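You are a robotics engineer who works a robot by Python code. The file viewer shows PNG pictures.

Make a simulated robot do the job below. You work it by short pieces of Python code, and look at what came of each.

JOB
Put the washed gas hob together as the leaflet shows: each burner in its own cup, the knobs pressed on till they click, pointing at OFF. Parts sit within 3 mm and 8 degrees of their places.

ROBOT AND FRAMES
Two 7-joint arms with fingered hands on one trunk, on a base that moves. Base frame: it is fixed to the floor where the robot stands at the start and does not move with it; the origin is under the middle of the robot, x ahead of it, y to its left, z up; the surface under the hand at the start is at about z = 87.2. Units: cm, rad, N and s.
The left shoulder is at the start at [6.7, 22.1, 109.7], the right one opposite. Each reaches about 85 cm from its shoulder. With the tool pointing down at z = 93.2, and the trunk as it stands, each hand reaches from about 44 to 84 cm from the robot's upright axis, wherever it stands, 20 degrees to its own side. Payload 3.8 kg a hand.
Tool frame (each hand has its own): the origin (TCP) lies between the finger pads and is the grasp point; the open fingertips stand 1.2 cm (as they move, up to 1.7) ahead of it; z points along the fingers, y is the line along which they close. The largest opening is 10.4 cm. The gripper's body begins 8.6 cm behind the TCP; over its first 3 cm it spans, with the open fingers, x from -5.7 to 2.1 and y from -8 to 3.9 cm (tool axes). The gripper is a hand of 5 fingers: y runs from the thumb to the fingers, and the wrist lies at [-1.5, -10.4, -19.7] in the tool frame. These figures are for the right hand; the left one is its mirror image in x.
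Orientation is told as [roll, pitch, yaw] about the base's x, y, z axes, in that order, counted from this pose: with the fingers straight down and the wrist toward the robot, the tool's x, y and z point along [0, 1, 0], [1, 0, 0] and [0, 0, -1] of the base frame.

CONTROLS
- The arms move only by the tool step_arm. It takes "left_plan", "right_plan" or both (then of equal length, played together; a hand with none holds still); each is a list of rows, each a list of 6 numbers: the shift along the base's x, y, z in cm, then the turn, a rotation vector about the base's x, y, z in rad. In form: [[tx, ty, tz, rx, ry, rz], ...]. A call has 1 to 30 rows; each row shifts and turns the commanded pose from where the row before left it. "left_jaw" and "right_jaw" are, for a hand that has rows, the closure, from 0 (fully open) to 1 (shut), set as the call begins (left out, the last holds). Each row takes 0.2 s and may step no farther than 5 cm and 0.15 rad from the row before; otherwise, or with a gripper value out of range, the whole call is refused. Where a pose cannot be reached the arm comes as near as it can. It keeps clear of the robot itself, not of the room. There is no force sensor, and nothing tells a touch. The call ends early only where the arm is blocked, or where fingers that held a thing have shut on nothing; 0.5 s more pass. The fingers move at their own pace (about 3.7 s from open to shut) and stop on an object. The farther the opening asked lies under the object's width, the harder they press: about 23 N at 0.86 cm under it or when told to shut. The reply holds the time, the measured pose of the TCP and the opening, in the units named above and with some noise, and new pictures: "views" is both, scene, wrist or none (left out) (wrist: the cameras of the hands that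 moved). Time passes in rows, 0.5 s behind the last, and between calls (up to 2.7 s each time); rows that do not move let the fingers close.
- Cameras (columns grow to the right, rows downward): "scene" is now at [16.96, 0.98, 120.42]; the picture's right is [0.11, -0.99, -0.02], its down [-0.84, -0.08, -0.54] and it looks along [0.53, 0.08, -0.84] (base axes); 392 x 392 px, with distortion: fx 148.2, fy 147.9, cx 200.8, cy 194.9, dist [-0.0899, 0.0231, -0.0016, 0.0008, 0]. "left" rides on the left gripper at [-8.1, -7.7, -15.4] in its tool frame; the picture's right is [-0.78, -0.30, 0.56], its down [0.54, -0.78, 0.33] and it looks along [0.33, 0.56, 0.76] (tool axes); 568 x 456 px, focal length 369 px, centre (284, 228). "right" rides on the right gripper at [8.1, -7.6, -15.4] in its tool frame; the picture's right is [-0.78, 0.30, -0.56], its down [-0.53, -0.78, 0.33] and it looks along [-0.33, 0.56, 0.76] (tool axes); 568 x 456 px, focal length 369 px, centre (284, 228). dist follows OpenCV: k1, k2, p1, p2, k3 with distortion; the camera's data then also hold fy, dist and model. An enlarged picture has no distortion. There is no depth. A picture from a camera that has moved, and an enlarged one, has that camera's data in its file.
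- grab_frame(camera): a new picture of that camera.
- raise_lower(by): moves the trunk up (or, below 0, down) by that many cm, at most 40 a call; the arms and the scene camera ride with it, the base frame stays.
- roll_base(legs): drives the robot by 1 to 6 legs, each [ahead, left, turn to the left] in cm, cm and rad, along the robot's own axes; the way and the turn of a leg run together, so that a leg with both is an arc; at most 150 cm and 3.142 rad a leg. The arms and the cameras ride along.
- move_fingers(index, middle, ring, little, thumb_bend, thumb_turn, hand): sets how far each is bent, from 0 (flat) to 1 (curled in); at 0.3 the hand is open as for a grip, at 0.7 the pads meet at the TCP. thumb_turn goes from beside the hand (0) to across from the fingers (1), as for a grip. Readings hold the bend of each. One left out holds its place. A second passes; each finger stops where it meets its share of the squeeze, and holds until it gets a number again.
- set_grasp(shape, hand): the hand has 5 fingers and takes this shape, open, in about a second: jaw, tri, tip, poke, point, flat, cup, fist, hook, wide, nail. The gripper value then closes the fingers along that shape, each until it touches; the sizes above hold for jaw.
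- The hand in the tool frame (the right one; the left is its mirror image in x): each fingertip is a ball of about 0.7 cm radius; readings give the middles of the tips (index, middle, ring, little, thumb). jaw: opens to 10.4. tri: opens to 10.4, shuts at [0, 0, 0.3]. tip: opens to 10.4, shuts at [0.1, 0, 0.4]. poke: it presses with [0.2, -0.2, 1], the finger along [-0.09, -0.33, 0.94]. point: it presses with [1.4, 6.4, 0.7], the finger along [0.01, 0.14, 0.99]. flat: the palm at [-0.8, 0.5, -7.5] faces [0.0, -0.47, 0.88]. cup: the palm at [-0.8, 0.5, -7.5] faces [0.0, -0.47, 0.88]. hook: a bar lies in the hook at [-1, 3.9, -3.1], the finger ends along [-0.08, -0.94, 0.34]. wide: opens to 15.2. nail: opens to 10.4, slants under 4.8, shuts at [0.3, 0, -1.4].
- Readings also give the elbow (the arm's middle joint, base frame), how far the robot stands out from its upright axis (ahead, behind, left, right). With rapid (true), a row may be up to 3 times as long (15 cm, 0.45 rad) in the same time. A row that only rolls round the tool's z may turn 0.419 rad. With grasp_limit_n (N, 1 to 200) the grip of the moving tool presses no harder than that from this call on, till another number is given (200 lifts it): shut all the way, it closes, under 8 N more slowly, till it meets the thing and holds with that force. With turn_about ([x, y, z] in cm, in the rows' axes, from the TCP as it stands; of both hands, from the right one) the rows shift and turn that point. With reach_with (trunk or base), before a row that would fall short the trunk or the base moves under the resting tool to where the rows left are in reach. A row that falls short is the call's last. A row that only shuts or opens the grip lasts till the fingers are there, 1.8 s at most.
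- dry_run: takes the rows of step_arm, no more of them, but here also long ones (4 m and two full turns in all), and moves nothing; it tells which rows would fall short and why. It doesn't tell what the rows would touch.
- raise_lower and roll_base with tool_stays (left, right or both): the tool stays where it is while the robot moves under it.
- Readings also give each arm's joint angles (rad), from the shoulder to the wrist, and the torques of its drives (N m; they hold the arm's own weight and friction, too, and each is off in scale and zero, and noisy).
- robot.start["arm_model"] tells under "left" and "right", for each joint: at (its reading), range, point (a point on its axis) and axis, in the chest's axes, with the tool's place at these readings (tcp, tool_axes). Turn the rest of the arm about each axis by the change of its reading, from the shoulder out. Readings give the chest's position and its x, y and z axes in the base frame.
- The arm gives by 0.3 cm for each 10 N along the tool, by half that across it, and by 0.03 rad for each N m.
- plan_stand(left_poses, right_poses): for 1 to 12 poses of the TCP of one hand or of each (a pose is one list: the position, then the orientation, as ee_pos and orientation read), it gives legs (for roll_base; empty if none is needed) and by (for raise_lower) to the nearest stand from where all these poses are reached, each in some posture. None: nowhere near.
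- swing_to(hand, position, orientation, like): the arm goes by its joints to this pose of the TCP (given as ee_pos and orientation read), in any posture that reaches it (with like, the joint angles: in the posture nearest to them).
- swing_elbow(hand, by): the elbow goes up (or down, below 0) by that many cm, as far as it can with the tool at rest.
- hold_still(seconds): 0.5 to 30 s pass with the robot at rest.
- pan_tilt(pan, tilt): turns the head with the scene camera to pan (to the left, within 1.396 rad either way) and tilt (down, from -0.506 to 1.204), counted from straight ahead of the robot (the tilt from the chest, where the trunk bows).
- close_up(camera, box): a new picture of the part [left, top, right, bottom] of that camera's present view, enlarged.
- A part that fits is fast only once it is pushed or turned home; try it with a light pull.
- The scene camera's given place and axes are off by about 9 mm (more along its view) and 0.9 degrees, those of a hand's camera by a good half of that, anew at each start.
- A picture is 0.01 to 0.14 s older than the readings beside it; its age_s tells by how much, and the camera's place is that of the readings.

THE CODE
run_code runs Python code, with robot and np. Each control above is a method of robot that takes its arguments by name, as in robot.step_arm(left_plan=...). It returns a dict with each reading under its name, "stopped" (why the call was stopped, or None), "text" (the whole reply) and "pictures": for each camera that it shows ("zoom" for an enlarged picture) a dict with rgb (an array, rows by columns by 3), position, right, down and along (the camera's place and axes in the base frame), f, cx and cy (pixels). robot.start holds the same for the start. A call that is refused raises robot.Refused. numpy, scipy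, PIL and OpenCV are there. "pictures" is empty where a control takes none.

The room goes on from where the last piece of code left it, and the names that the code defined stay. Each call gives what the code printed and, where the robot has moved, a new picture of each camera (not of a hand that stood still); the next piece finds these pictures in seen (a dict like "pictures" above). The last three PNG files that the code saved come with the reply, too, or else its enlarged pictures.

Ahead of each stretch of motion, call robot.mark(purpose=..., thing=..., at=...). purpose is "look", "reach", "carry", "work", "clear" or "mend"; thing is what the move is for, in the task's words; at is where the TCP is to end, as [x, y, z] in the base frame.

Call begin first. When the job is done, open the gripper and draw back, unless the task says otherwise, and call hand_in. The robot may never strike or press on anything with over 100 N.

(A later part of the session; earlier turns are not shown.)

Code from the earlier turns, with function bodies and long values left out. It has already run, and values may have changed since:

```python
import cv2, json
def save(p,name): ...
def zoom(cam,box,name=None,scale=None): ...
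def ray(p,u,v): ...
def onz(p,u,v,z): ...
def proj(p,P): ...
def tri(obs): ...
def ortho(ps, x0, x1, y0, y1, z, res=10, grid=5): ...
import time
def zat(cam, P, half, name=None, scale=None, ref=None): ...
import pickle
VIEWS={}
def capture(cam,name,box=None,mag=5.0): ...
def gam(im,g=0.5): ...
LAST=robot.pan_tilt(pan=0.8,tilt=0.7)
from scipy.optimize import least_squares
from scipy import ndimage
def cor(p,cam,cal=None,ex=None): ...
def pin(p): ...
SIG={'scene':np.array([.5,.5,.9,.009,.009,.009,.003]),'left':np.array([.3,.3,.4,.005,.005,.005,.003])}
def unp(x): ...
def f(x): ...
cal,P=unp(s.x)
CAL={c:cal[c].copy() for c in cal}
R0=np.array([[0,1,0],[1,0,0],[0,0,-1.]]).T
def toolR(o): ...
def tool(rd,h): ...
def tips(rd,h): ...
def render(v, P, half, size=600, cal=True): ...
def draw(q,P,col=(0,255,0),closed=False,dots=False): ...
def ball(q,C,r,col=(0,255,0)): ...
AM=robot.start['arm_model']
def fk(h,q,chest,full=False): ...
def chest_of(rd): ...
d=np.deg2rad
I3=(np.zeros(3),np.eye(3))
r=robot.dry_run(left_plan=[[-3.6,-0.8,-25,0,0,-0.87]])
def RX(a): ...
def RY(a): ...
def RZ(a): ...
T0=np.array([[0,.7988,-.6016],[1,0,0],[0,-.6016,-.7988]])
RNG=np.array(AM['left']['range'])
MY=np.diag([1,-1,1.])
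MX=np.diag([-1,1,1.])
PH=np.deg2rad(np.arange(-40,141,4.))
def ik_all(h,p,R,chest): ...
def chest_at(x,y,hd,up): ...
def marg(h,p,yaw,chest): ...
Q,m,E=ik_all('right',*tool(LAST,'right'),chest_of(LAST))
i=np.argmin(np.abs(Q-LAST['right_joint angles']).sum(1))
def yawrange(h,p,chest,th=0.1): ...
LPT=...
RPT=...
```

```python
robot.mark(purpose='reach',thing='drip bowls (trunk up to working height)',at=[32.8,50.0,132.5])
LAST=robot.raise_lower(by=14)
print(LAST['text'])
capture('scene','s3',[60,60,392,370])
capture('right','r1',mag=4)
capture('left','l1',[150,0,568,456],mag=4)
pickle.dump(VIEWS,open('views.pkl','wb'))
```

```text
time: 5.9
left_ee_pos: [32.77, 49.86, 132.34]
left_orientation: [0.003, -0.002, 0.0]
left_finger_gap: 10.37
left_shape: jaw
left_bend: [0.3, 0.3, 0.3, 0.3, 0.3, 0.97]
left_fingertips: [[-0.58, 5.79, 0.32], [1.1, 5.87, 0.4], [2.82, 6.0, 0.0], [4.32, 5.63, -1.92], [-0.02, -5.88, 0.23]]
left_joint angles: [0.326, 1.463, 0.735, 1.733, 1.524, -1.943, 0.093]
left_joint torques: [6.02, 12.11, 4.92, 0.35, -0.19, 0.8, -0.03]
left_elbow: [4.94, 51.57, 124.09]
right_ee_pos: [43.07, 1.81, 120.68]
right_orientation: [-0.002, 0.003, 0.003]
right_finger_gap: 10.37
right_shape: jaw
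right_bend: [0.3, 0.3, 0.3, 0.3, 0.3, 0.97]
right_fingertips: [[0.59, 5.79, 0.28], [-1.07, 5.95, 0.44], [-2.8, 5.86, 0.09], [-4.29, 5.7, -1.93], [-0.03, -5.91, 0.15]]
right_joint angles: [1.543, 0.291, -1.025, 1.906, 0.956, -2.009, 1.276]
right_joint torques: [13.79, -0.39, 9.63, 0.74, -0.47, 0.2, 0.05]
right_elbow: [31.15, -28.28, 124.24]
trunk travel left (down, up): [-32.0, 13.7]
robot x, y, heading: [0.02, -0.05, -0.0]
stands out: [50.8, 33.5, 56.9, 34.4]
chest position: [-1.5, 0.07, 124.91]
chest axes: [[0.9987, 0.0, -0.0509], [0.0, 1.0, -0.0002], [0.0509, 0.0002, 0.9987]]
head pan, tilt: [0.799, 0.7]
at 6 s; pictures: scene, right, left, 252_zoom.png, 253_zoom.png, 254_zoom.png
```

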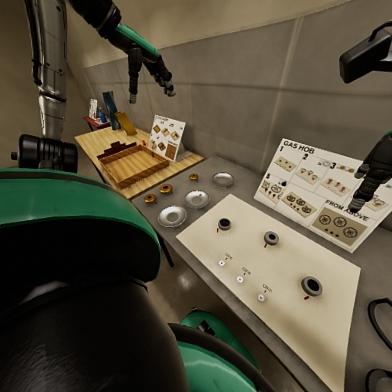

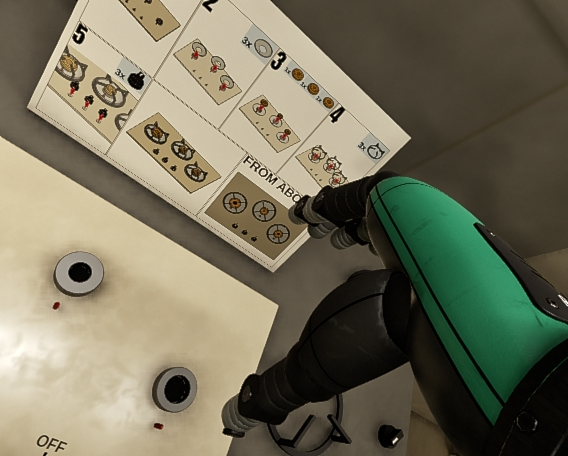

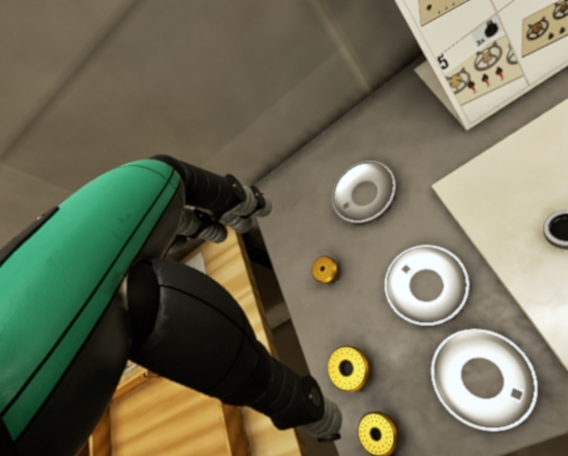

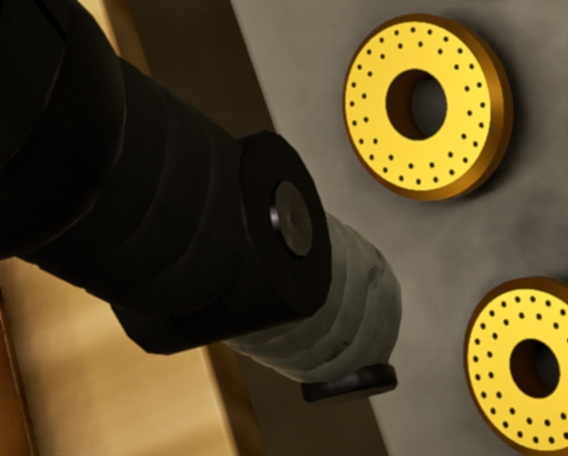

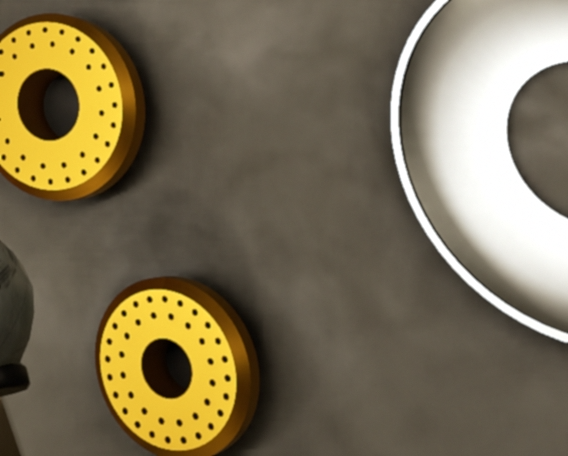

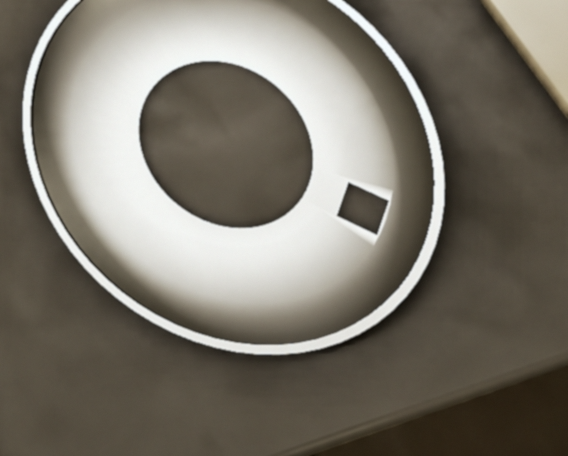

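```python
def sample(v,W,fmin=None):
    cam=v['cam']; cand=[]
    for p in v['tiles']+list(v['z'].values())+[v['full']]:
        p=cor(p,cam,ex=v.get('ex')); h,w=p['rgb'].shape[:2]
        uv=proj(p,W[::10,::10]); m=(uv[...,0]>2)&(uv[...,0]<w-3)&(uv[...,1]>2)&(uv[...,1]<h-3)
        if 'dist' in p:
            dd=W[::10,::10]-p['position']; m&=(dd@p['along'])/np.linalg.norm(dd,axis=-1)>0.42
        if m.any(): cand.append((min(p['f']/v['full']['f'],3.)*(0.3+m.mean())+p['f']*1e-5,p))
    cand.sort(key=lambda t:-t[0])
    out=np.zeros(W.shape[:2]+(3,),np.float32); have=np.zeros(W.shape[:2],bool)
    for sc,p in cand:
        h,w=p['rgb'].shape[:2]; uv=proj(p,W).astype(np.float32)
        m=(uv[...,0]>2)&(uv[...,0]<w-3)&(uv[...,1]>2)&(uv[...,1]<h-3)
        if not (m&~have).any(): continue
        im=cv2.remap(p['rgb'],uv[...,0]-0.5,uv[...,1]-0.5,cv2.INTER_CUBIC).astype(np.float32)
        o=m&have
        if o.sum()>20: im*=out[o].mean(0)/np.maximum(im[o].mean(0),1)
        out[m&~have]=im[m&~have]; have|=m
        if have.all(): break
    return np.clip(out,0,255).astype(np.uint8),have
EX,EY,EZ=np.eye(3)
def rect(v,P,half,res,up=EX,rt=-EY):
    n=int(half*res); g=np.arange(-n,n+1)/res
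    W=np.array(P,float)-g[:,None,None]*up+g[None,:,None]*rt
    im,have=sample(v,W); return im,have,W
def toobs(v,P): return proj(cor(pin(v['full']),v['cam'],ex=v.get('ex')),P)
def sheet(ims,n,labels=None):
    h=max(i.shape[0] for i in ims); w=max(i.shape[1] for i in ims); r=(len(ims)+n-1)//n
    o=np.zeros((r*h,n*w,3),np.uint8)
    for k,i in enumerate(ims):
        o[k//n*h:k//n*h+i.shape[0],k%n*w:k%n*w+i.shape[1]]=i
        if labels: cv2.putText(o,labels[k],(k%n*w+3,k//n*h+14),0,0.5,(255,0,255),1)
    return o
def circfit(v,C,r,win=0.5,sign=0,res=40,arc=None,show=None,fixr=False,iters=3):
    # circle in the horizontal plane through C; sign +1: brighter outside
    im,have,W=rect(v,C,r+win+0.5,res); n=(im.shape[0]-1)/2
    g=ndimage.gaussian_filter(np.sqrt(im.astype(float).mean(2)+4),1.2)
    th=np.linspace(0,2*np.pi,180,endpoint=False) if arc is None else np.concatenate([np.deg2rad(np.arange(a,b,2.)) for a,b in arc])
    c=np.zeros(2); rr=r; w=win
    for it in range(iters):
        s=np.arange(-w,w,0.25/res); X=c[0]+(rr+s)[None]*np.cos(th)[:,None]; Y=c[1]+(rr+s)[None]*np.sin(th)[:,None]
        pr=ndimage.map_coordinates(g,[n-X*res,n-Y*res],order=3,mode='nearest'); ok=ndimage.map_coordinates(have*1.,[n-X*res,n-Y*res],order=1).min(1)>.99
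        gr=np.gradient(pr,axis=1); gr=np.abs(gr) if sign==0 else gr*sign
        k=gr.argmax(1); st=gr.max(1); ii=np.arange(len(th)); px,py=X[ii,k],Y[ii,k]; ok&=(k>0)&(k<len(s)-1)&(st>0.2*np.percentile(st,75))
        if ok.sum()<12: return None
        px,py=px[ok],py[ok]
        if it==0:
            best=None; rs=np.random.RandomState(0)
            for _ in range(300):
                j=rs.choice(len(px),3,replace=False)
                try: a=np.linalg.solve(np.c_[2*px[j],2*py[j],np.ones(3)],px[j]**2+py[j]**2)
                except: continue
                R_=np.sqrt(max(a[2]+a[0]**2+a[1]**2,0))
                if abs(R_-r)>(0.06 if fixr else max(0.15,0.06*r)): continue
                sc=(np.abs(np.hypot(px-a[0],py-a[1])-R_)<0.03).sum()
                if best is None or sc>best[0]: best=(sc,a[0],a[1],R_)
            if best is None: return None
            c=np.array(best[1:3]); rr=best[3]
        so=least_squares(lambda a:np.r_[np.hypot(px-a[0],py-a[1])-(r if fixr else a[2]),1e-6*(a[2]-r)],[c[0],c[1],rr],loss='cauchy',f_scale=0.015)
        c=so.x[:2]; rr=r if fixr else so.x[2]; w=min(w,0.1)
    e=np.abs(np.hypot(px-c[0],py-c[1])-rr); inl=e<0.04
    if show is not None:
        o=gam(im,.7)
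        for x,y,i in zip(px,py,inl): cv2.circle(o,(int(round(n-y*res)),int(round(n-x*res))),0,(0,255,0) if i else (255,0,0),-1)
        show.append(o)
    return np.array([C[0]+c[0],C[1]+c[1],C[2]]),rr,inl.sum()/len(th),np.sqrt((e[inl]**2).mean())
ims=[];lb=[]
for vn,v in VIEWS.items():
    im,have,W=rect(v,[45,12,85.9],30,6); ims.append(im); lb.append(vn)
save(sheet(ims,4,lb),'a.png')
```

```text
at 6 s; pictures: a.png
```

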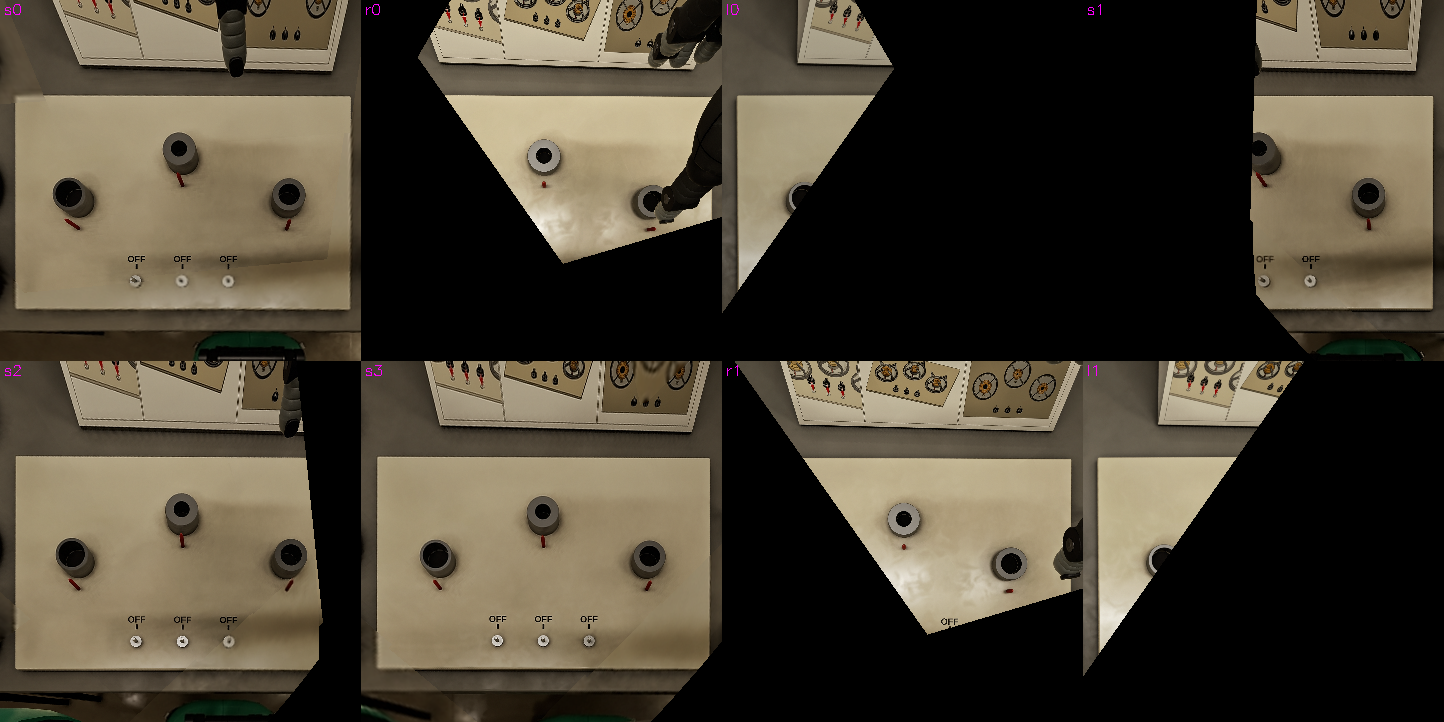

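```python
F=lambda vn:cor(VIEWS[vn]['full'],VIEWS[vn]['cam'],ex=VIEWS[vn].get('ex'))
TL,e1=tri([(F('s0'),131,29),(F('s3'),282,139),(F('s2'),299,61)]); TR,e2=tri([(F('s0'),277.5,26),(F('r1'),411,137),(F('r0'),515,71)])
print(TL,e1,TR,e2)
BL,BR=P['BL'].copy(),P['BR'].copy()
lrt=(BR-BL);lrt[2]=0;lrt/=np.linalg.norm(lrt); lup=TR-BR; lup-=lrt*(lup@lrt); print(np.linalg.norm(lup)); lup/=np.linalg.norm(lup); print(lrt,lup)
LC=(BL+TR)/2
ims=[];lb=[]
for vn,v in VIEWS.items():
    im,have,W=rect(v,LC,22,8,lup,lrt); ims.append(im); lb.append(vn)
save(sheet(ims,4,lb),'a.png')
ims=[];lb=[]
for vn in('s0','s2','s3','l0','l1'):
    im,have,W=rect(VIEWS[vn],[42,60,88.3],20,10); ims.append(im); lb.append(vn)
save(sheet(ims,3,lb),'b.png')
```

```text
[ 78.1075  28.2311 112.2057] [0.4161358192045673, 0.24325542876313147, 0.3631654589652408] [ 78.6519 -13.6793 112.0209] [0.05452967062398899, 0.15218747395047474, 0.11076305688591713]
30.327723995291688
[-0.0291 -0.9996  0.    ] [ 0.4877 -0.0142  0.8729]
at 6 s; pictures: a.png, b.png
```

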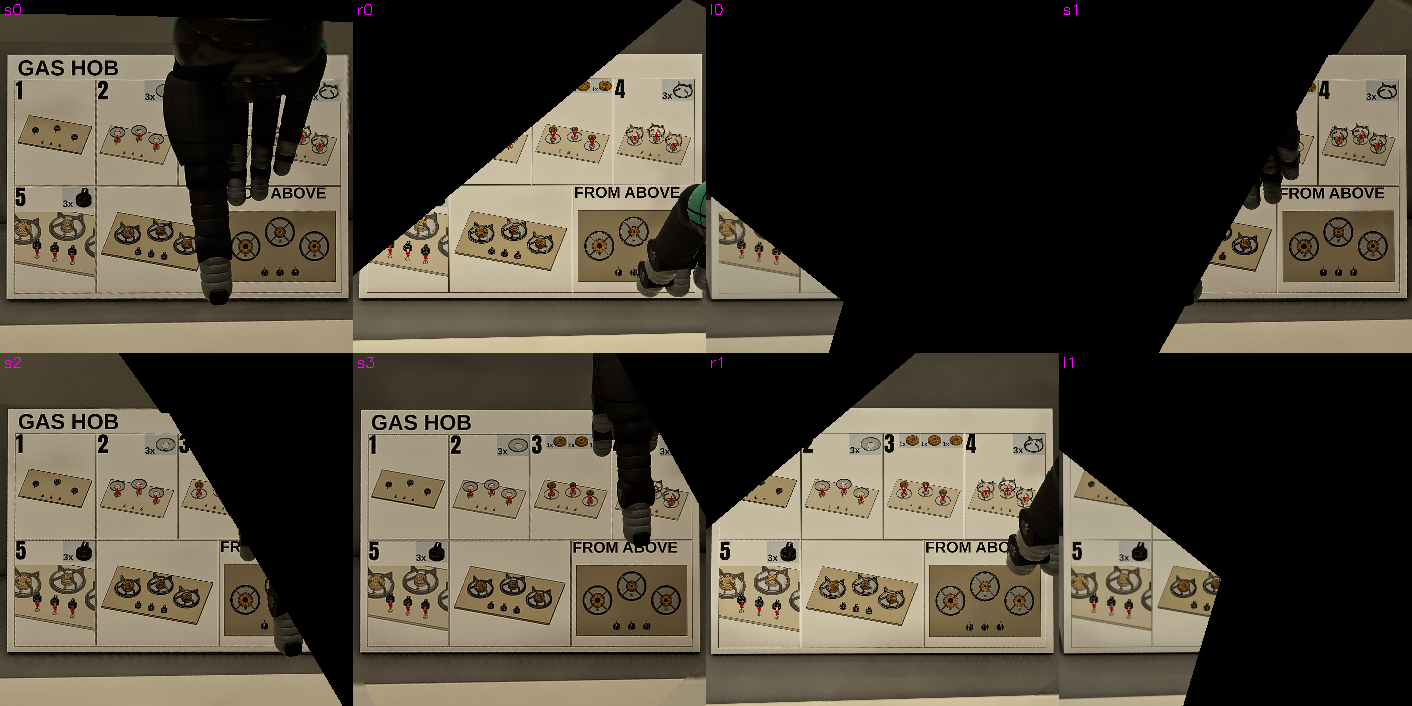

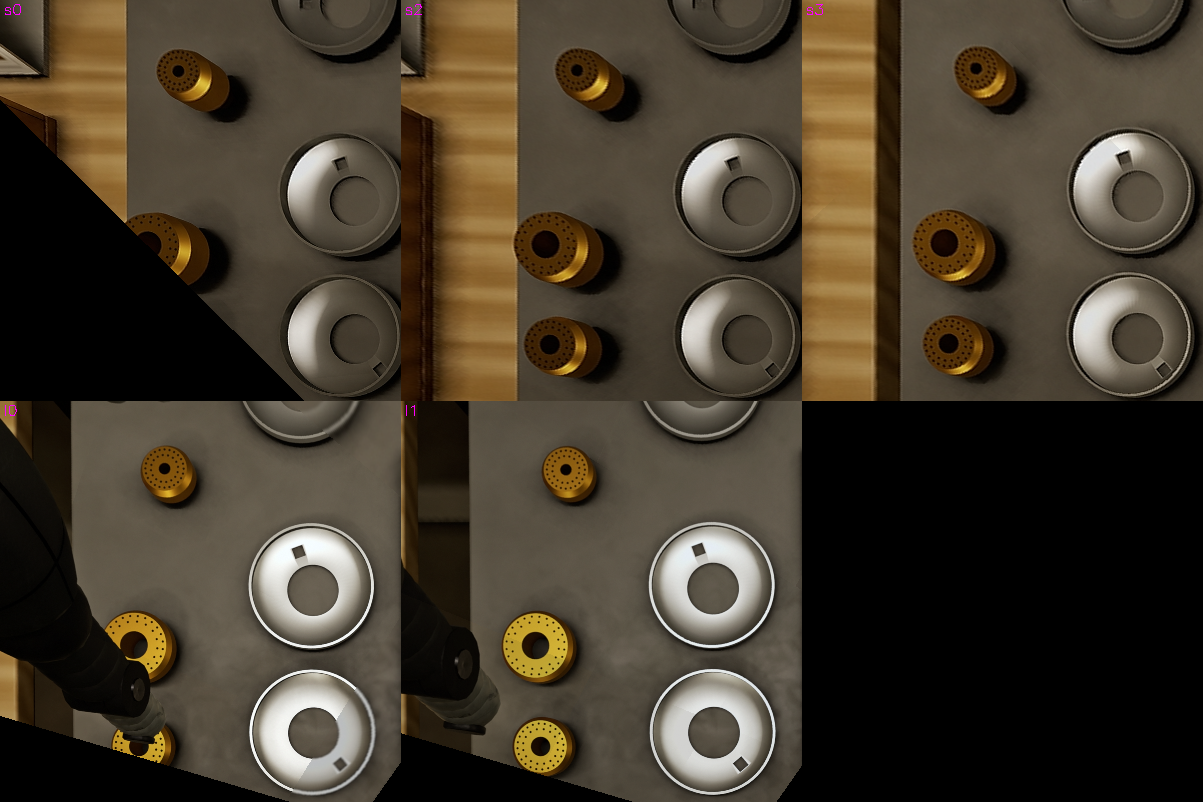

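```python
LM={}; OBS={}
def prep(im):
    g=np.sqrt(im.astype(np.float32).mean(2)+4); return ndimage.gaussian_filter(g,1.2)-ndimage.gaussian_filter(g,10)
def addpatch(k,vn,P,up,rt,half=1.6,res=25):
    im,have,W=rect(VIEWS[vn],P,half+0.8,res,up,rt); m=int(0.8*res)
    LM[k]=dict(type='patch',P=np.array(P,float),up=up,rt=rt,half=half,res=res,T=prep(im)[m:-m,m:-m])
def findlm(vn,k,win=0.9,show=None):
    v=VIEWS[vn]; L=LM[k]; uv=proj(F(vn),L['P']); h,w=v['full']['rgb'].shape[:2]
    dd=L['P']-v['full']['position']
    if not(0<uv[0]<w and 0<uv[1]<h) or dd@v['full']['along']/np.linalg.norm(dd)<0.42: return None
    cov=False
    for p in v['tiles']+list(v['z'].values()):
        a=proj(cor(p,v['cam'],ex=v.get('ex')),L['P']); hh,ww=p['rgb'].shape[:2]
        if 0<a[0]<ww and 0<a[1]<hh: cov=True;break
    if not cov: return None
    if L['type']=='patch':
        im,have,W=rect(v,L['P'],L['half']+win,L['res'],L['up'],L['rt'])
        if have.mean()<0.85: return None
        c=cv2.matchTemplate(prep(im),L['T'],cv2.TM_CCOEFF_NORMED); i,j=np.unravel_index(c.argmax(),c.shape)
        if c.max()<0.85 or min(i,j)==0 or i==c.shape[0]-1 or j==c.shape[1]-1: return None
        di=0.5*(c[i-1,j]-c[i+1,j])/(c[i-1,j]-2*c[i,j]+c[i+1,j]); dj=0.5*(c[i,j-1]-c[i,j+1])/(c[i,j-1]-2*c[i,j]+c[i,j+1])
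        n=(c.shape[0]-1)/2
        return L['P']-(i+di-n)/L['res']*L['up']+(j+dj-n)/L['res']*L['rt']
    s=circfit(v,L['P'],L['r'],min(win,L['r']*0.7),L['sign'],show=show)
    if s is None or s[2]<0.6: return None
    L.setdefault('rs',{})[vn]=s[1]
    return s[0]
lp=lambda c,r:LC-(r-176)/8*lup+(c-176)/8*lrt
for i,(c,r) in enumerate([(30,70),(105,70),(104,92),(160,93),(140,135),(48,133),(22,197),(82,199),(38,248),(70,252),(122,230),(187,243),(150,255),(247,246),(279,232),(314,246),(279,273),(235,194),(222,137),(190,91)]):
    addpatch('L%d'%i,'s3',lp(c,r),lup,lrt)
for i,(c,r) in enumerate([(266,90),(326,91),(302,138)]): addpatch('Lr%d'%i,'r0',lp(c,r),lup,lrt)
for i,y in enumerate([19.3,11.6,3.9]): addpatch('off%d'%(i+1),'s0',[31.6,y,85.88],EX,-EY,1.7)
for k,r_ in dict(c1=2.05,c2=1.25,c3=1.62).items(): LM[k]=dict(type='circ',P=P[k].copy(),r=r_,sign=1)
for k in('b1','b2','b3'): LM[k]=dict(type='circ',P=P[k].copy(),r=2.7,sign=0)
for k,(p_,r_) in dict(m1=([27.5,65.9,87.9],1.0),m2=([37.6,66.4,87.9],1.4),m3=([55.3,63.3,87.9],.6)).items(): LM[k]=dict(type='circ',P=np.array(p_),r=r_,sign=1)
def observe(vn,keys=None,win=0.9):
    got=[]
    for k in (keys or LM):
        if LM[k].get('gone') and vn not in LM[k]['gone']: continue
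        Pm=findlm(vn,k,win)
        if Pm is not None: OBS[(vn,k)]=toobs(VIEWS[vn],Pm); got.append(k)
        else: OBS.pop((vn,k),None)
    return got
t=time.time()
for vn in VIEWS: print(vn,observe(vn))
print(time.time()-t)
EXS=np.array([.03,.03,.03,.0007,.0007,.0007])
def bundle(verbose=True):
    global CAL,COV
    ks=[k for k in LM if sum(1 for o in OBS if o[1]==k)>=2]; vs=sorted({o[0] for o in OBS}); cams=('scene','left','right')
    by={vn:([ks.index(k) for (a,k) in OBS if a==vn and k in ks],np.array([OBS[(a,k)] for (a,k) in OBS if a==vn and k in ks])) for vn in vs}
    vs=[vn for vn in vs if len(by[vn][0])]
    def un(x): return {c:x[7*i:7*i+7] for i,c in enumerate(cams)},x[21:21+6*len(vs)].reshape(-1,6),x[21+6*len(vs):].reshape(-1,3)
    def f(x,raw=False):
        cal,ex,Pp=un(x); r=[]
        for i,vn in enumerate(vs):
            v=VIEWS[vn]; e=(proj(cor(pin(v['full']),v['cam'],cal,ex[i]),Pp[by[vn][0]])-by[vn][1])/0.0005
            r.append(e if raw else (e/(1+(e/3)**2)**.25).ravel())
        if raw: return r
        for c in cams: r.append(cal[c]/SIG[c])
        r.append((ex/EXS).ravel())
        for grp in(('c1','c2','c3'),('off1','off2','off3'),('m1','m2','m3'),('w1','w2','w3')):
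            g=[ks.index(k) for k in grp if k in ks]
            if len(g)>1: r.append((Pp[g,2]-Pp[g,2].mean())/0.02)
        return np.concatenate(r)
    x0=np.concatenate([CAL[c] for c in cams]+[VIEWS[vn].get('ex',np.zeros(6)) for vn in vs]+[LM[k]['P'] for k in ks])
    s=least_squares(f,x0,x_scale='jac',max_nfev=15); cal,ex,Pp=un(s.x); sd=np.sqrt(np.diag(np.linalg.inv(s.jac.T@s.jac))); sc,_,sp=un(sd)
    CAL={c:cal[c].copy() for c in cams}
    for i,vn in enumerate(vs): VIEWS[vn]['ex']=ex[i].copy()
    for i,k in enumerate(ks): LM[k]['P']=Pp[i].copy(); LM[k]['sd']=sp[i]
    print('cost',s.cost,len(s.fun))
    for c in cams: print(c,cal[c],sc[c])
    if verbose:
        for vn,e,x in zip(vs,f(s.x,True),ex): print(vn,len(e),'rms %.2f max %.1f %s'%(np.sqrt((e**2).mean()),np.abs(e).max(),ks[by[vn][0][np.abs(e).max(1).argmax()]]),x)
    for k in ks:
        if k[0]!='L' and not LM[k].get('gone'): print(k,LM[k]['P'],LM[k]['sd'],np.round(np.median(list(LM[k]['rs'].values())),3) if 'rs' in LM[k] else '')
bundle()
```

```text
s0 ['L0', 'L1', 'L2', 'L4', 'L5', 'L6', 'L7', 'L8', 'L9', 'L10', 'L12', 'L13', 'L14', 'L15', 'L16', 'off1', 'off2', 'off3', 'c1', 'c2', 'c3', 'b1', 'b2', 'm3']
r0 ['L9', 'L10', 'L11', 'L12', 'L13', 'L14', 'L17', 'L18', 'Lr0', 'Lr1', 'Lr2', 'c2', 'c3']
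l0 ['L8', 'b1', 'b2', 'b3', 'm2', 'm3']
s1 ['L11', 'L13', 'L14', 'L15', 'L16', 'L17', 'Lr0', 'Lr1', 'Lr2', 'off3', 'c2', 'c3']
s2 ['L0', 'L1', 'L2', 'L3', 'L4', 'L5', 'L6', 'L7', 'L8', 'L9', 'L10', 'L11', 'L12', 'L13', 'off1', 'off2', 'off3', 'c1', 'c2', 'c3', 'b1', 'b2', 'b3', 'm1', 'm2', 'm3']
s3 ['L0', 'L1', 'L2', 'L3', 'L4', 'L5', 'L6', 'L7', 'L8', 'L9', 'L10', 'L11', 'L12', 'L13', 'L14', 'L15', 'L16', 'L17', 'L18', 'L19', 'off1', 'off2', 'off3', 'c1', 'c2', 'c3', 'b1', 'b2', 'm1', 'm2', 'm3']
r1 ['L3', 'L4', 'L6', 'L7', 'L8', 'L9', 'L10', 'L11', 'L12', 'L13', 'L14', 'L15', 'L16', 'L17', 'L18', 'L19', 'Lr0', 'Lr1', 'Lr2', 'c2', 'c3']
l1 ['L6', 'L7', 'L8', 'L9', 'L10', 'b1', 'b2', 'b3', 'm1', 'm2', 'm3']
2.1237072944641113
cost 19.213680683749867 366
scene [ 0.2272 -0.6594  1.356  -0.0032 -0.0029  0.0052 -0.0003] [0.0401 0.125  0.1243 0.0008 0.0018 0.0017 0.001 ]
left [ 0.3734  0.1801  0.0322  0.0005  0.0094  0.0056 -0.0003] [0.1691 0.1667 0.1814 0.0026 0.0024 0.002  0.0025]
right [ 0.0301 -0.2418 -1.074   0.0005  0.0032 -0.0059  0.0007] [0.1236 0.1267 0.1526 0.0021 0.0015 0.0018 0.0023]
l0 6 rms 0.24 max 0.5 m3 [-0.0017 -0.0094 -0.0133 -0.0005  0.0002  0.0002]
l1 11 rms 0.15 max 0.5 m2 [-0.0007  0.0075  0.0105  0.0005 -0.0001 -0.0004]
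r0 13 rms 0.23 max 0.7 c3 [-0.0204  0.0422  0.0099  0.0002  0.0004  0.0008]
r1 21 rms 0.18 max 0.4 c3 [ 0.019  -0.0391 -0.0043 -0.0003 -0.0004 -0.0007]
s0 24 rms 0.13 max 0.4 m3 [ 0.0157  0.0048 -0.0046  0.0001 -0.0001 -0.    ]
s1 12 rms 0.10 max 0.2 Lr0 [-0.0052  0.0008  0.0044  0.     -0.0001 -0.0001]
s2 26 rms 0.09 max 0.3 m1 [ 0.0001 -0.0067 -0.0028 -0.0001 -0.     -0.    ]
s3 31 rms 0.13 max 0.3 m3 [-0.0068 -0.0002  0.0002 -0.0001  0.0001  0.0001]
off1 [31.2428 18.9579 87.0554] [0.0892 0.091  0.1821] 
off2 [31.2578 11.4395 87.0552] [0.0834 0.0817 0.1824] 
off3 [31.273   3.9215 87.0531] [0.0791 0.0772 0.1815] 
c1 [40.8677 28.4716 88.8084] [0.111  0.1192 0.175 ] 2.061
c2 [47.8462 11.4911 88.8131] [0.1082 0.1141 0.1744] 1.252
c3 [40.8533 -5.4722 88.8035] [0.0939 0.0987 0.174 ] 1.66
b1 [28.8995 48.4225 86.0208] [0.1325 0.1198 0.1813] 2.746
b2 [43.8713 48.4162 86.0075] [0.1495 0.1364 0.1835] 2.744
b3 [65.2937 49.4375 86.0039] [0.1951 0.1749 0.1978] 2.753
m1 [27.4724 65.4436 88.4217] [0.1677 0.1488 0.1891] 0.977
m2 [37.543  65.8833 88.42  ] [0.1771 0.1592 0.1897] 1.379
m3 [55.0549 62.7363 88.4148] [0.1945 0.1755 0.1888] 0.563
at 6 s; pictures: none, as the robot has not moved
```

```python
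for vn in VIEWS: observe(vn,win=0.4)
bundle(False)
def circ(C,r,n=120):
    t=np.linspace(0,2*np.pi,n); return np.array(C,float)+r*np.c_[np.cos(t),np.sin(t),0*t]
sh=[]
for vn in('l0','l1','s2','s3'):
    for k in('b1','b2','b3'):
        C=LM[k]['P'].copy();C[2]=87.35
        s=circfit(VIEWS[vn],C,6.48,0.25,-1 if vn[0]=='l' else 0,res=25,show=sh); print(vn,k,None if s is None else (s[0]-C,s[1:]))
save(sheet(sh,4),'a.png')
q=render(VIEWS['s2'],LM['b2']['P']+[0,0,.7],7.5,1000); q['rgb']=gam(q['rgb'],.6); save(q,'b.png')
q=render(VIEWS['s0'],LM['b3']['P']+[0,0,.7],7.5,1000); q['rgb']=gam(q['rgb'],.6); save(q,'c.png')
```

```text
cost 18.792303053633628 366
scene [ 0.2258 -0.6619  1.352  -0.0032 -0.0029  0.0052 -0.0003] [0.0401 0.125  0.1243 0.0008 0.0018 0.0017 0.001 ]
left [ 0.3705  0.1808  0.0258  0.0005  0.0094  0.0056 -0.0003] [0.1691 0.1667 0.1814 0.0026 0.0024 0.002  0.0025]
right [ 0.0304 -0.2465 -1.0801  0.0005  0.0032 -0.0059  0.0007] [0.1236 0.1267 0.1526 0.0021 0.0015 0.0018 0.0023]
off1 [31.2354 18.9553 87.0587] [0.0892 0.091  0.1821] 
off2 [31.2509 11.4367 87.0584] [0.0834 0.0817 0.1824] 
off3 [31.2667  3.9173 87.0567] [0.0791 0.0771 0.1815] 
c1 [40.8673 28.4742 88.8132] [0.111  0.1192 0.175 ] 2.027
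c2 [47.8462 11.4928 88.8174] [0.1082 0.1141 0.1744] 1.23
c3 [40.8528 -5.4703 88.809 ] [0.0939 0.0987 0.174 ] 1.632
b1 [28.8966 48.4232 86.0271] [0.1325 0.1198 0.1813] 2.694
b2 [43.8696 48.4186 86.0101] [0.1495 0.1364 0.1835] 2.701
b3 [65.2958 49.4412 86.0048] [0.1951 0.1749 0.1978] 2.693
m1 [27.469  65.4446 88.4276] [0.1677 0.1488 0.1891] 0.971
m2 [37.5395 65.885  88.4261] [0.1771 0.1592 0.1897] 1.363
m3 [55.0525 62.7393 88.4207] [0.1945 0.1754 0.1888] 0.561
l0 b1 (array([-0.0086, -0.0152,  0.    ]), (np.float64(6.387004018455167), np.float64(1.0), np.float64(0.002570934880823445)))
l0 b2 (array([-0.0589, -0.0198,  0.    ]), (np.float64(6.392323738833835), np.float64(1.0), np.float64(0.002675852177705367)))
l0 b3 (array([-0.1182, -0.026 ,  0.    ]), (np.float64(6.386290647363555), np.float64(0.8888888888888888), np.float64(0.0062031784481965105)))
l1 b1 (array([-0.0007, -0.0132,  0.    ]), (np.float64(6.391656276568203), np.float64(1.0), np.float64(0.0035705979358092222)))
l1 b2 (array([-0.0519, -0.0148,  0.    ]), (np.float64(6.401319150655745), np.float64(1.0), np.float64(0.004683225812602174)))
l1 b3 (array([-0.1078, -0.0194,  0.    ]), (np.float64(6.394845679436869), np.float64(1.0), np.float64(0.005369428314495021)))
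s2 b1 (array([-0.048 , -0.1604,  0.    ]), (np.float64(6.354424407856218), np.float64(0.8388888888888889), np.float64(0.011652724535680701)))
s2 b2 (array([-0.115 , -0.1665,  0.    ]), (np.float64(6.3499521797206215), np.float64(0.8), np.float64(0.012287763389146328)))
s2 b3 (array([-0.1973, -0.1662,  0.    ]), (np.float64(6.358444884903464), np.float64(0.6166666666666667), np.float64(0.015382304303187343)))
s3 b1 (array([-0.0478, -0.0998,  0.    ]), (np.float64(6.369749045222037), np.float64(0.9944444444444445), np.float64(0.011704831703226276)))
s3 b2 (array([-0.0996, -0.1156,  0.    ]), (np.float64(6.359796580580624), np.float64(0.8666666666666667), np.float64(0.013038279128371726)))
s3 b3 (array([-0.1903, -0.1459,  0.    ]), (np.float64(6.341956022642227), np.float64(0.6777777777777778), np.float64(0.015214332698177993)))
at 6 s; pictures: a.png, b.png, c.png
```

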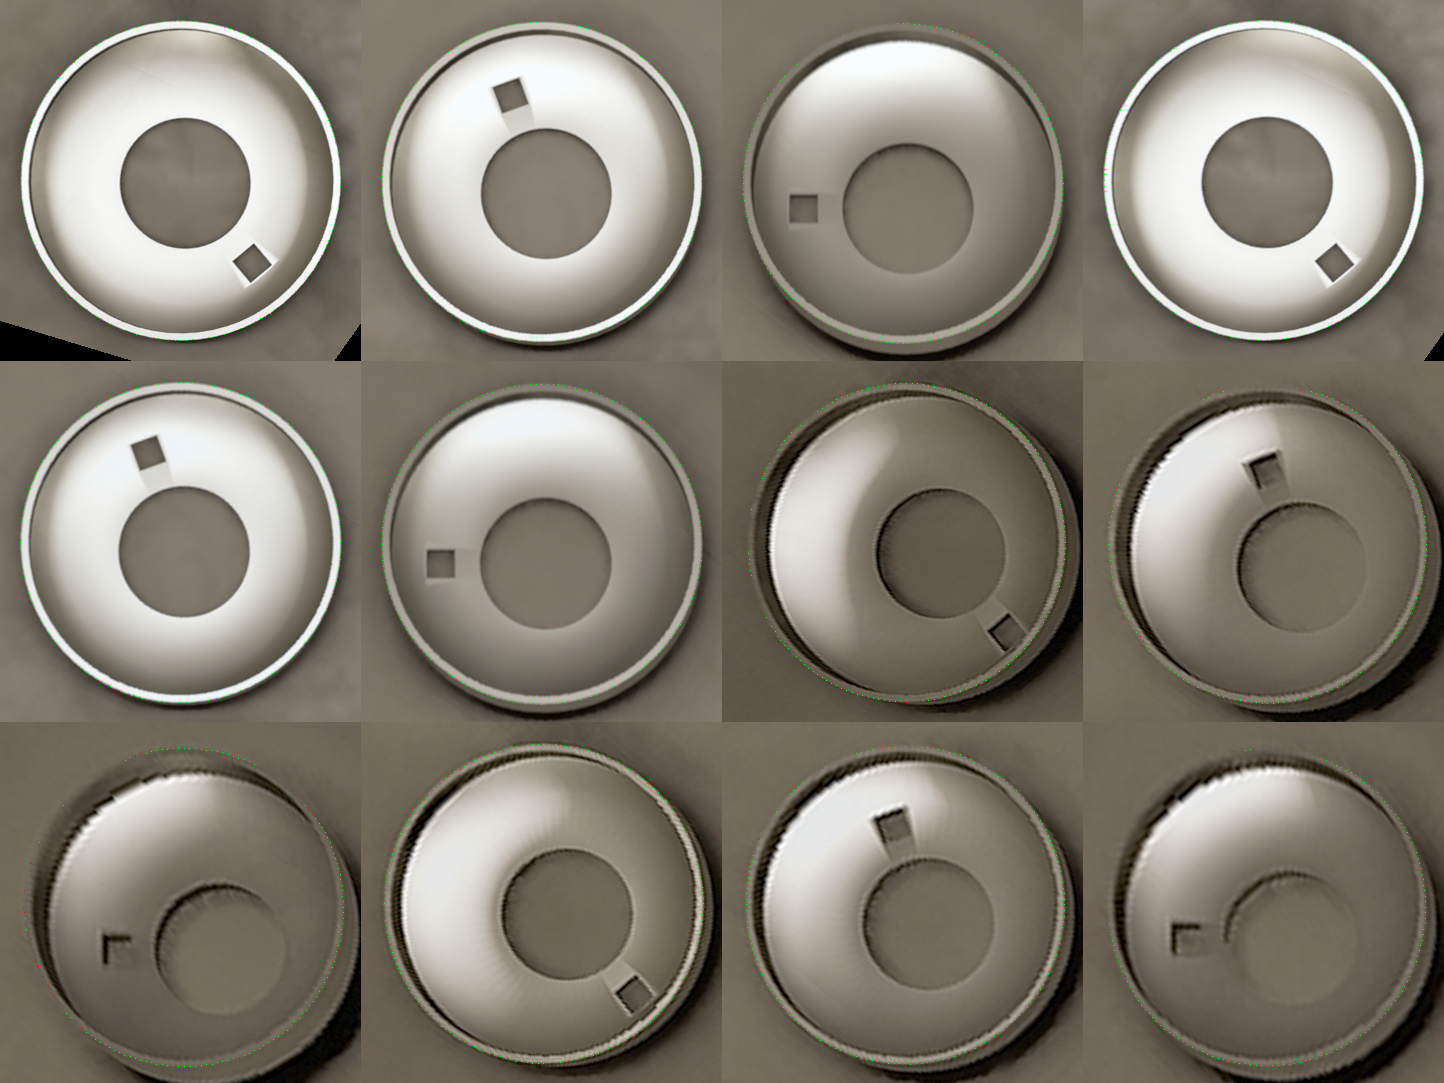

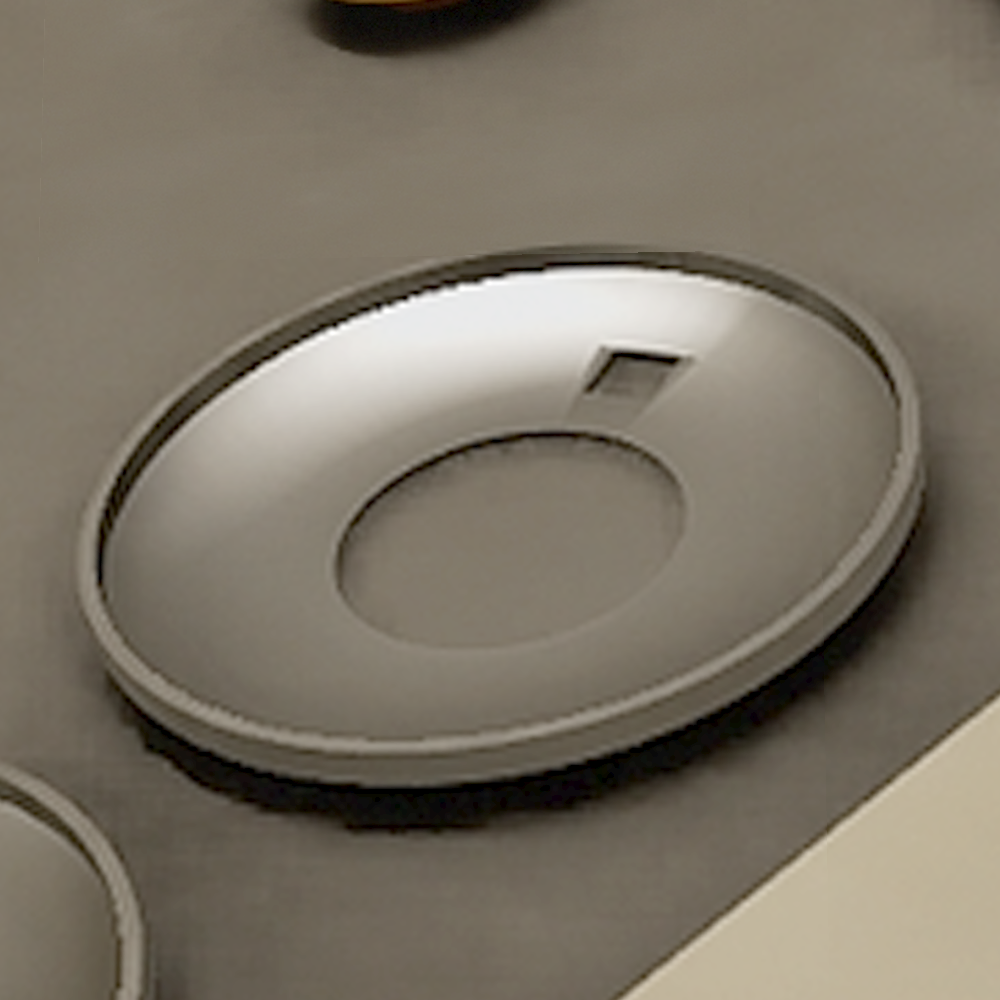

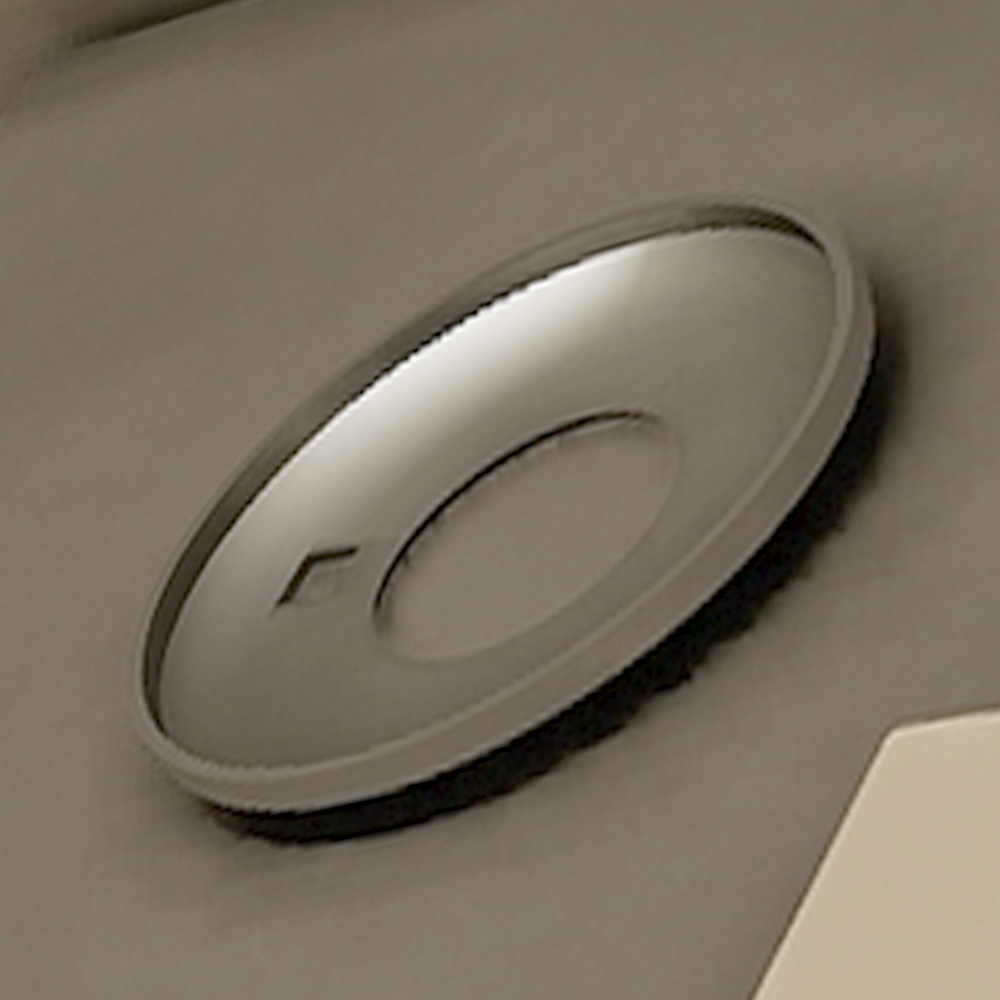

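```python
ZH=87.06; ZC=85.86
ims=[]
for vn,k in[('s0','c1'),('s0','c2'),('r0','c2'),('s1','c3')]:
    C=LM[k]['P']; q=render(VIEWS[vn],C+[-1.2,0,-.8],4.2,650); q['rgb']=gam(q['rgb'],.7)
    draw(q,circ(C,2.42,40),dots=True); draw(q,circ([C[0],C[1],ZH],2.52,40),(255,255,0),dots=True)
    draw(q,circ([C[0]-4.3,C[1],ZH],.25,12),dots=True);draw(q,[[C[0]-4.3,C[1],ZH+2.4]],dots=True)
    ims.append(q['rgb'])
save(sheet(ims,2),'a.png')
ims=[]
for vn in('s2','l1'):
  for k,r_ in dict(m1=2.9,m2=3.5,m3=2.5).items():
    C=LM[k]['P']; q=render(VIEWS[vn],C+[0,0,-1.],4.2,480); q['rgb']=gam(q['rgb'],.6)
    draw(q,circ(C,r_-.35,40),dots=True); draw(q,circ(C-[0,0,.4],r_,40),(0,255,255),dots=True);draw(q,circ(C-[0,0,1.4],r_,40),(255,0,255),dots=True)
    draw(q,circ([C[0],C[1],ZC],dict(m1=1.5,m2=1.9,m3=1.1)[k],20),(255,0,0),dots=True)
    ims.append(q['rgb'])
save(sheet(ims,3),'b.png')
ch=chest_of(LAST)
print('    -180     -90      0        90')
for k,p in LPT.items(): print(k,'|'+yawrange('left',p,ch)+'|')
for k,p in RPT.items(): print(k,'|'+yawrange('right',p,ch)+'|')
```

```text
-180     -90      0        90
b1 |.++############################+++. |
b2 |.       +#########################++|
b3 |                                    |
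m1 |++..     .+#########################|
m2 |              ##################### |
m3 |                   +#######         |
c1 |###################++#######++.  .+#|
c2 |############################++.  .+#|
c3 |#########################++.   .+++#|
g1 |####++.  .++..      ..+++###########|
g2 |#+.  .++############################|
g3 |           ###########.             |
k1 |++. ..+##+++++++++##################|
k2 |+. ..++######++#####################|
k3 | +++########################+.      |
c1 |                    ..++++++.       |
c2 |            .++################+    |
c3 |####++.  .++########################|
p1 |.              ..++###############++|
p2 |##++++....  .++++###################|
p3 |########+.  .++####++++++###########|
at 6 s; pictures: a.png, b.png
```

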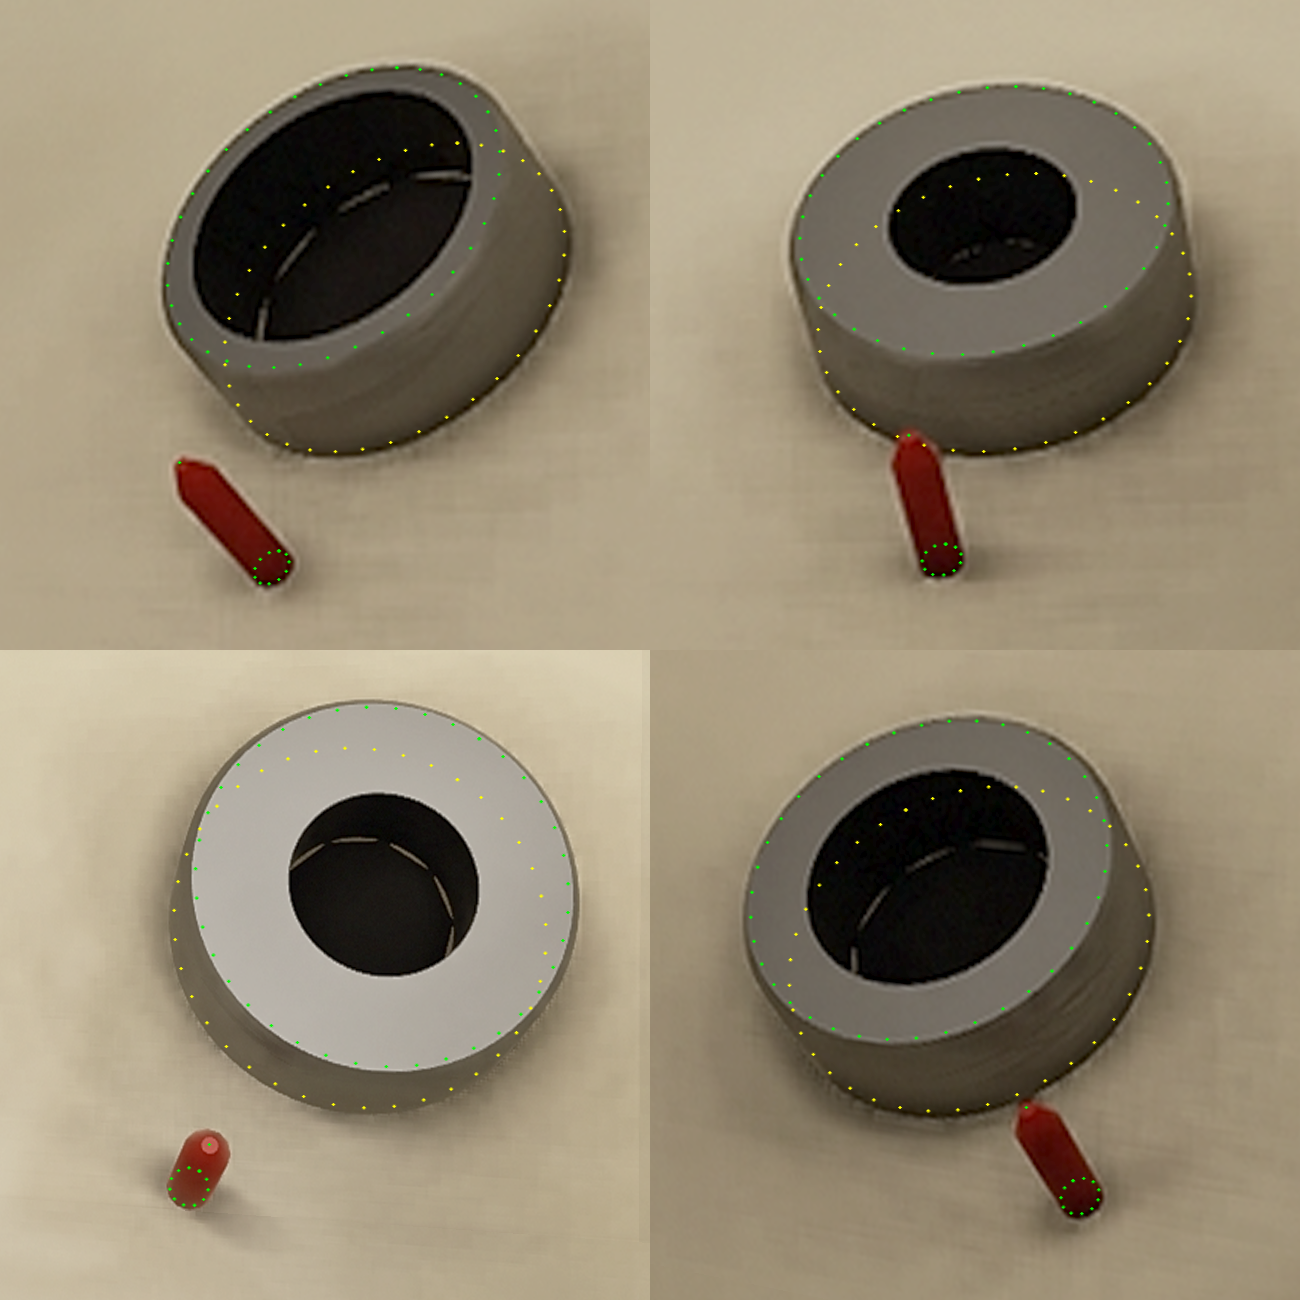

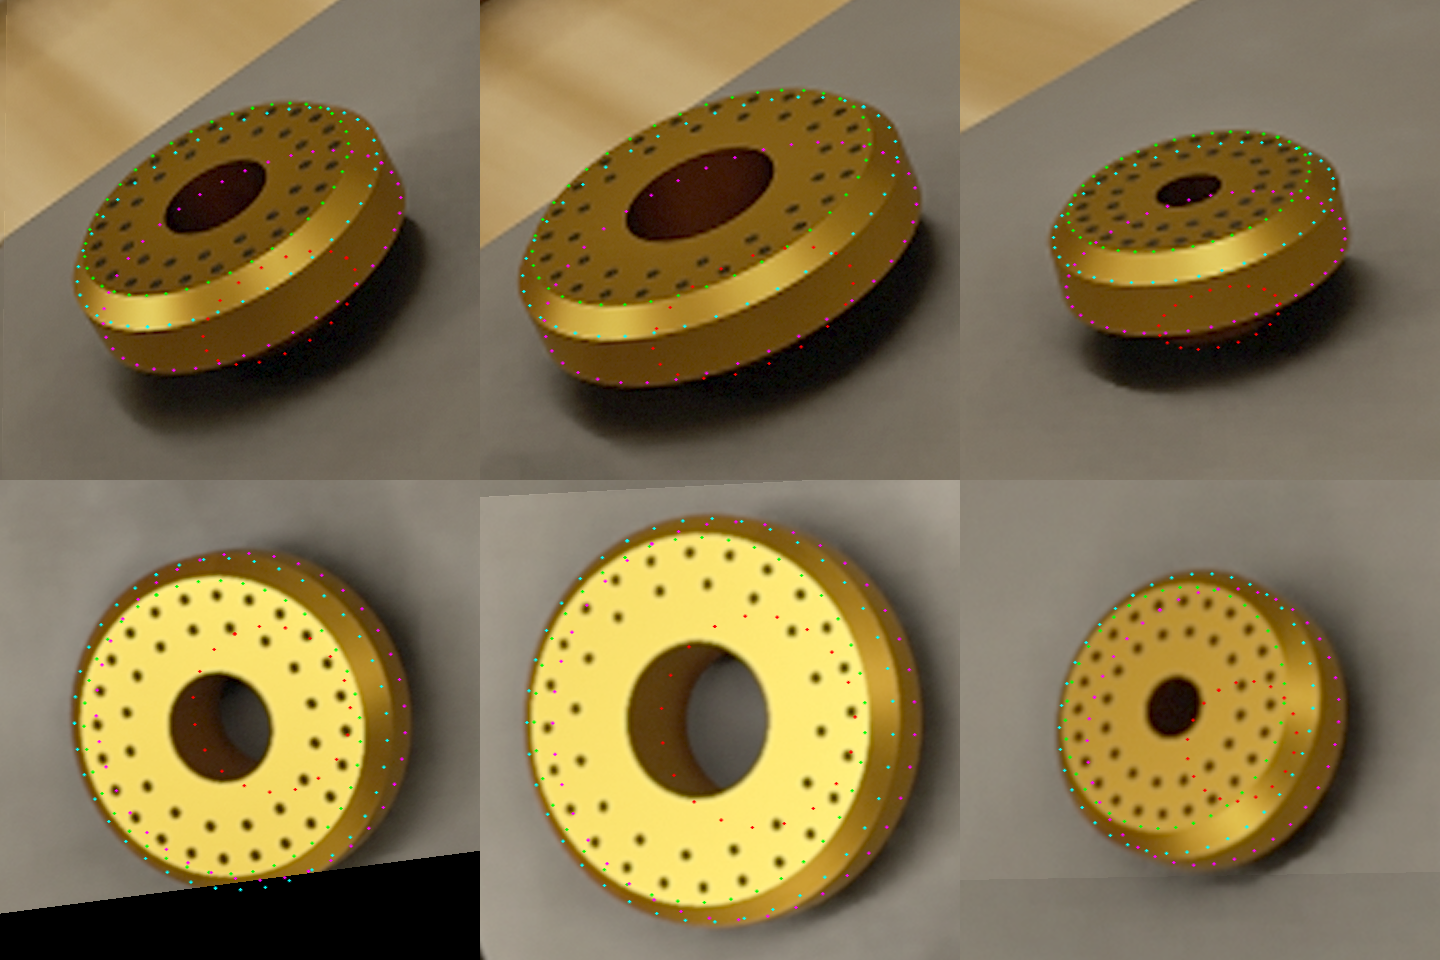

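```python
ims=[];lb=[]
for z_ in(86.5,90.5):
  for vn in('s0','s1','r1'):
    im,have,W=rect(VIEWS[vn],[47,-32,z_],28,9); ims.append(gam(im[:,80:420],.6)); lb.append(vn)
save(sheet(ims,3,lb),'a.png')
sh=[]
for vn in('s0','s1'):
  for k,C in dict(g1=[30.2,-25.6,86.5],g2=[46.5,-25.6,86.5],g3=[67,-34.5,86.5]).items():
    im,have,W=rect(VIEWS[vn],C,12,20); sh.append(gam(im,.5))
save(sheet(sh,3),'b.png')
```

```text
at 6 s; pictures: a.png, b.png
```

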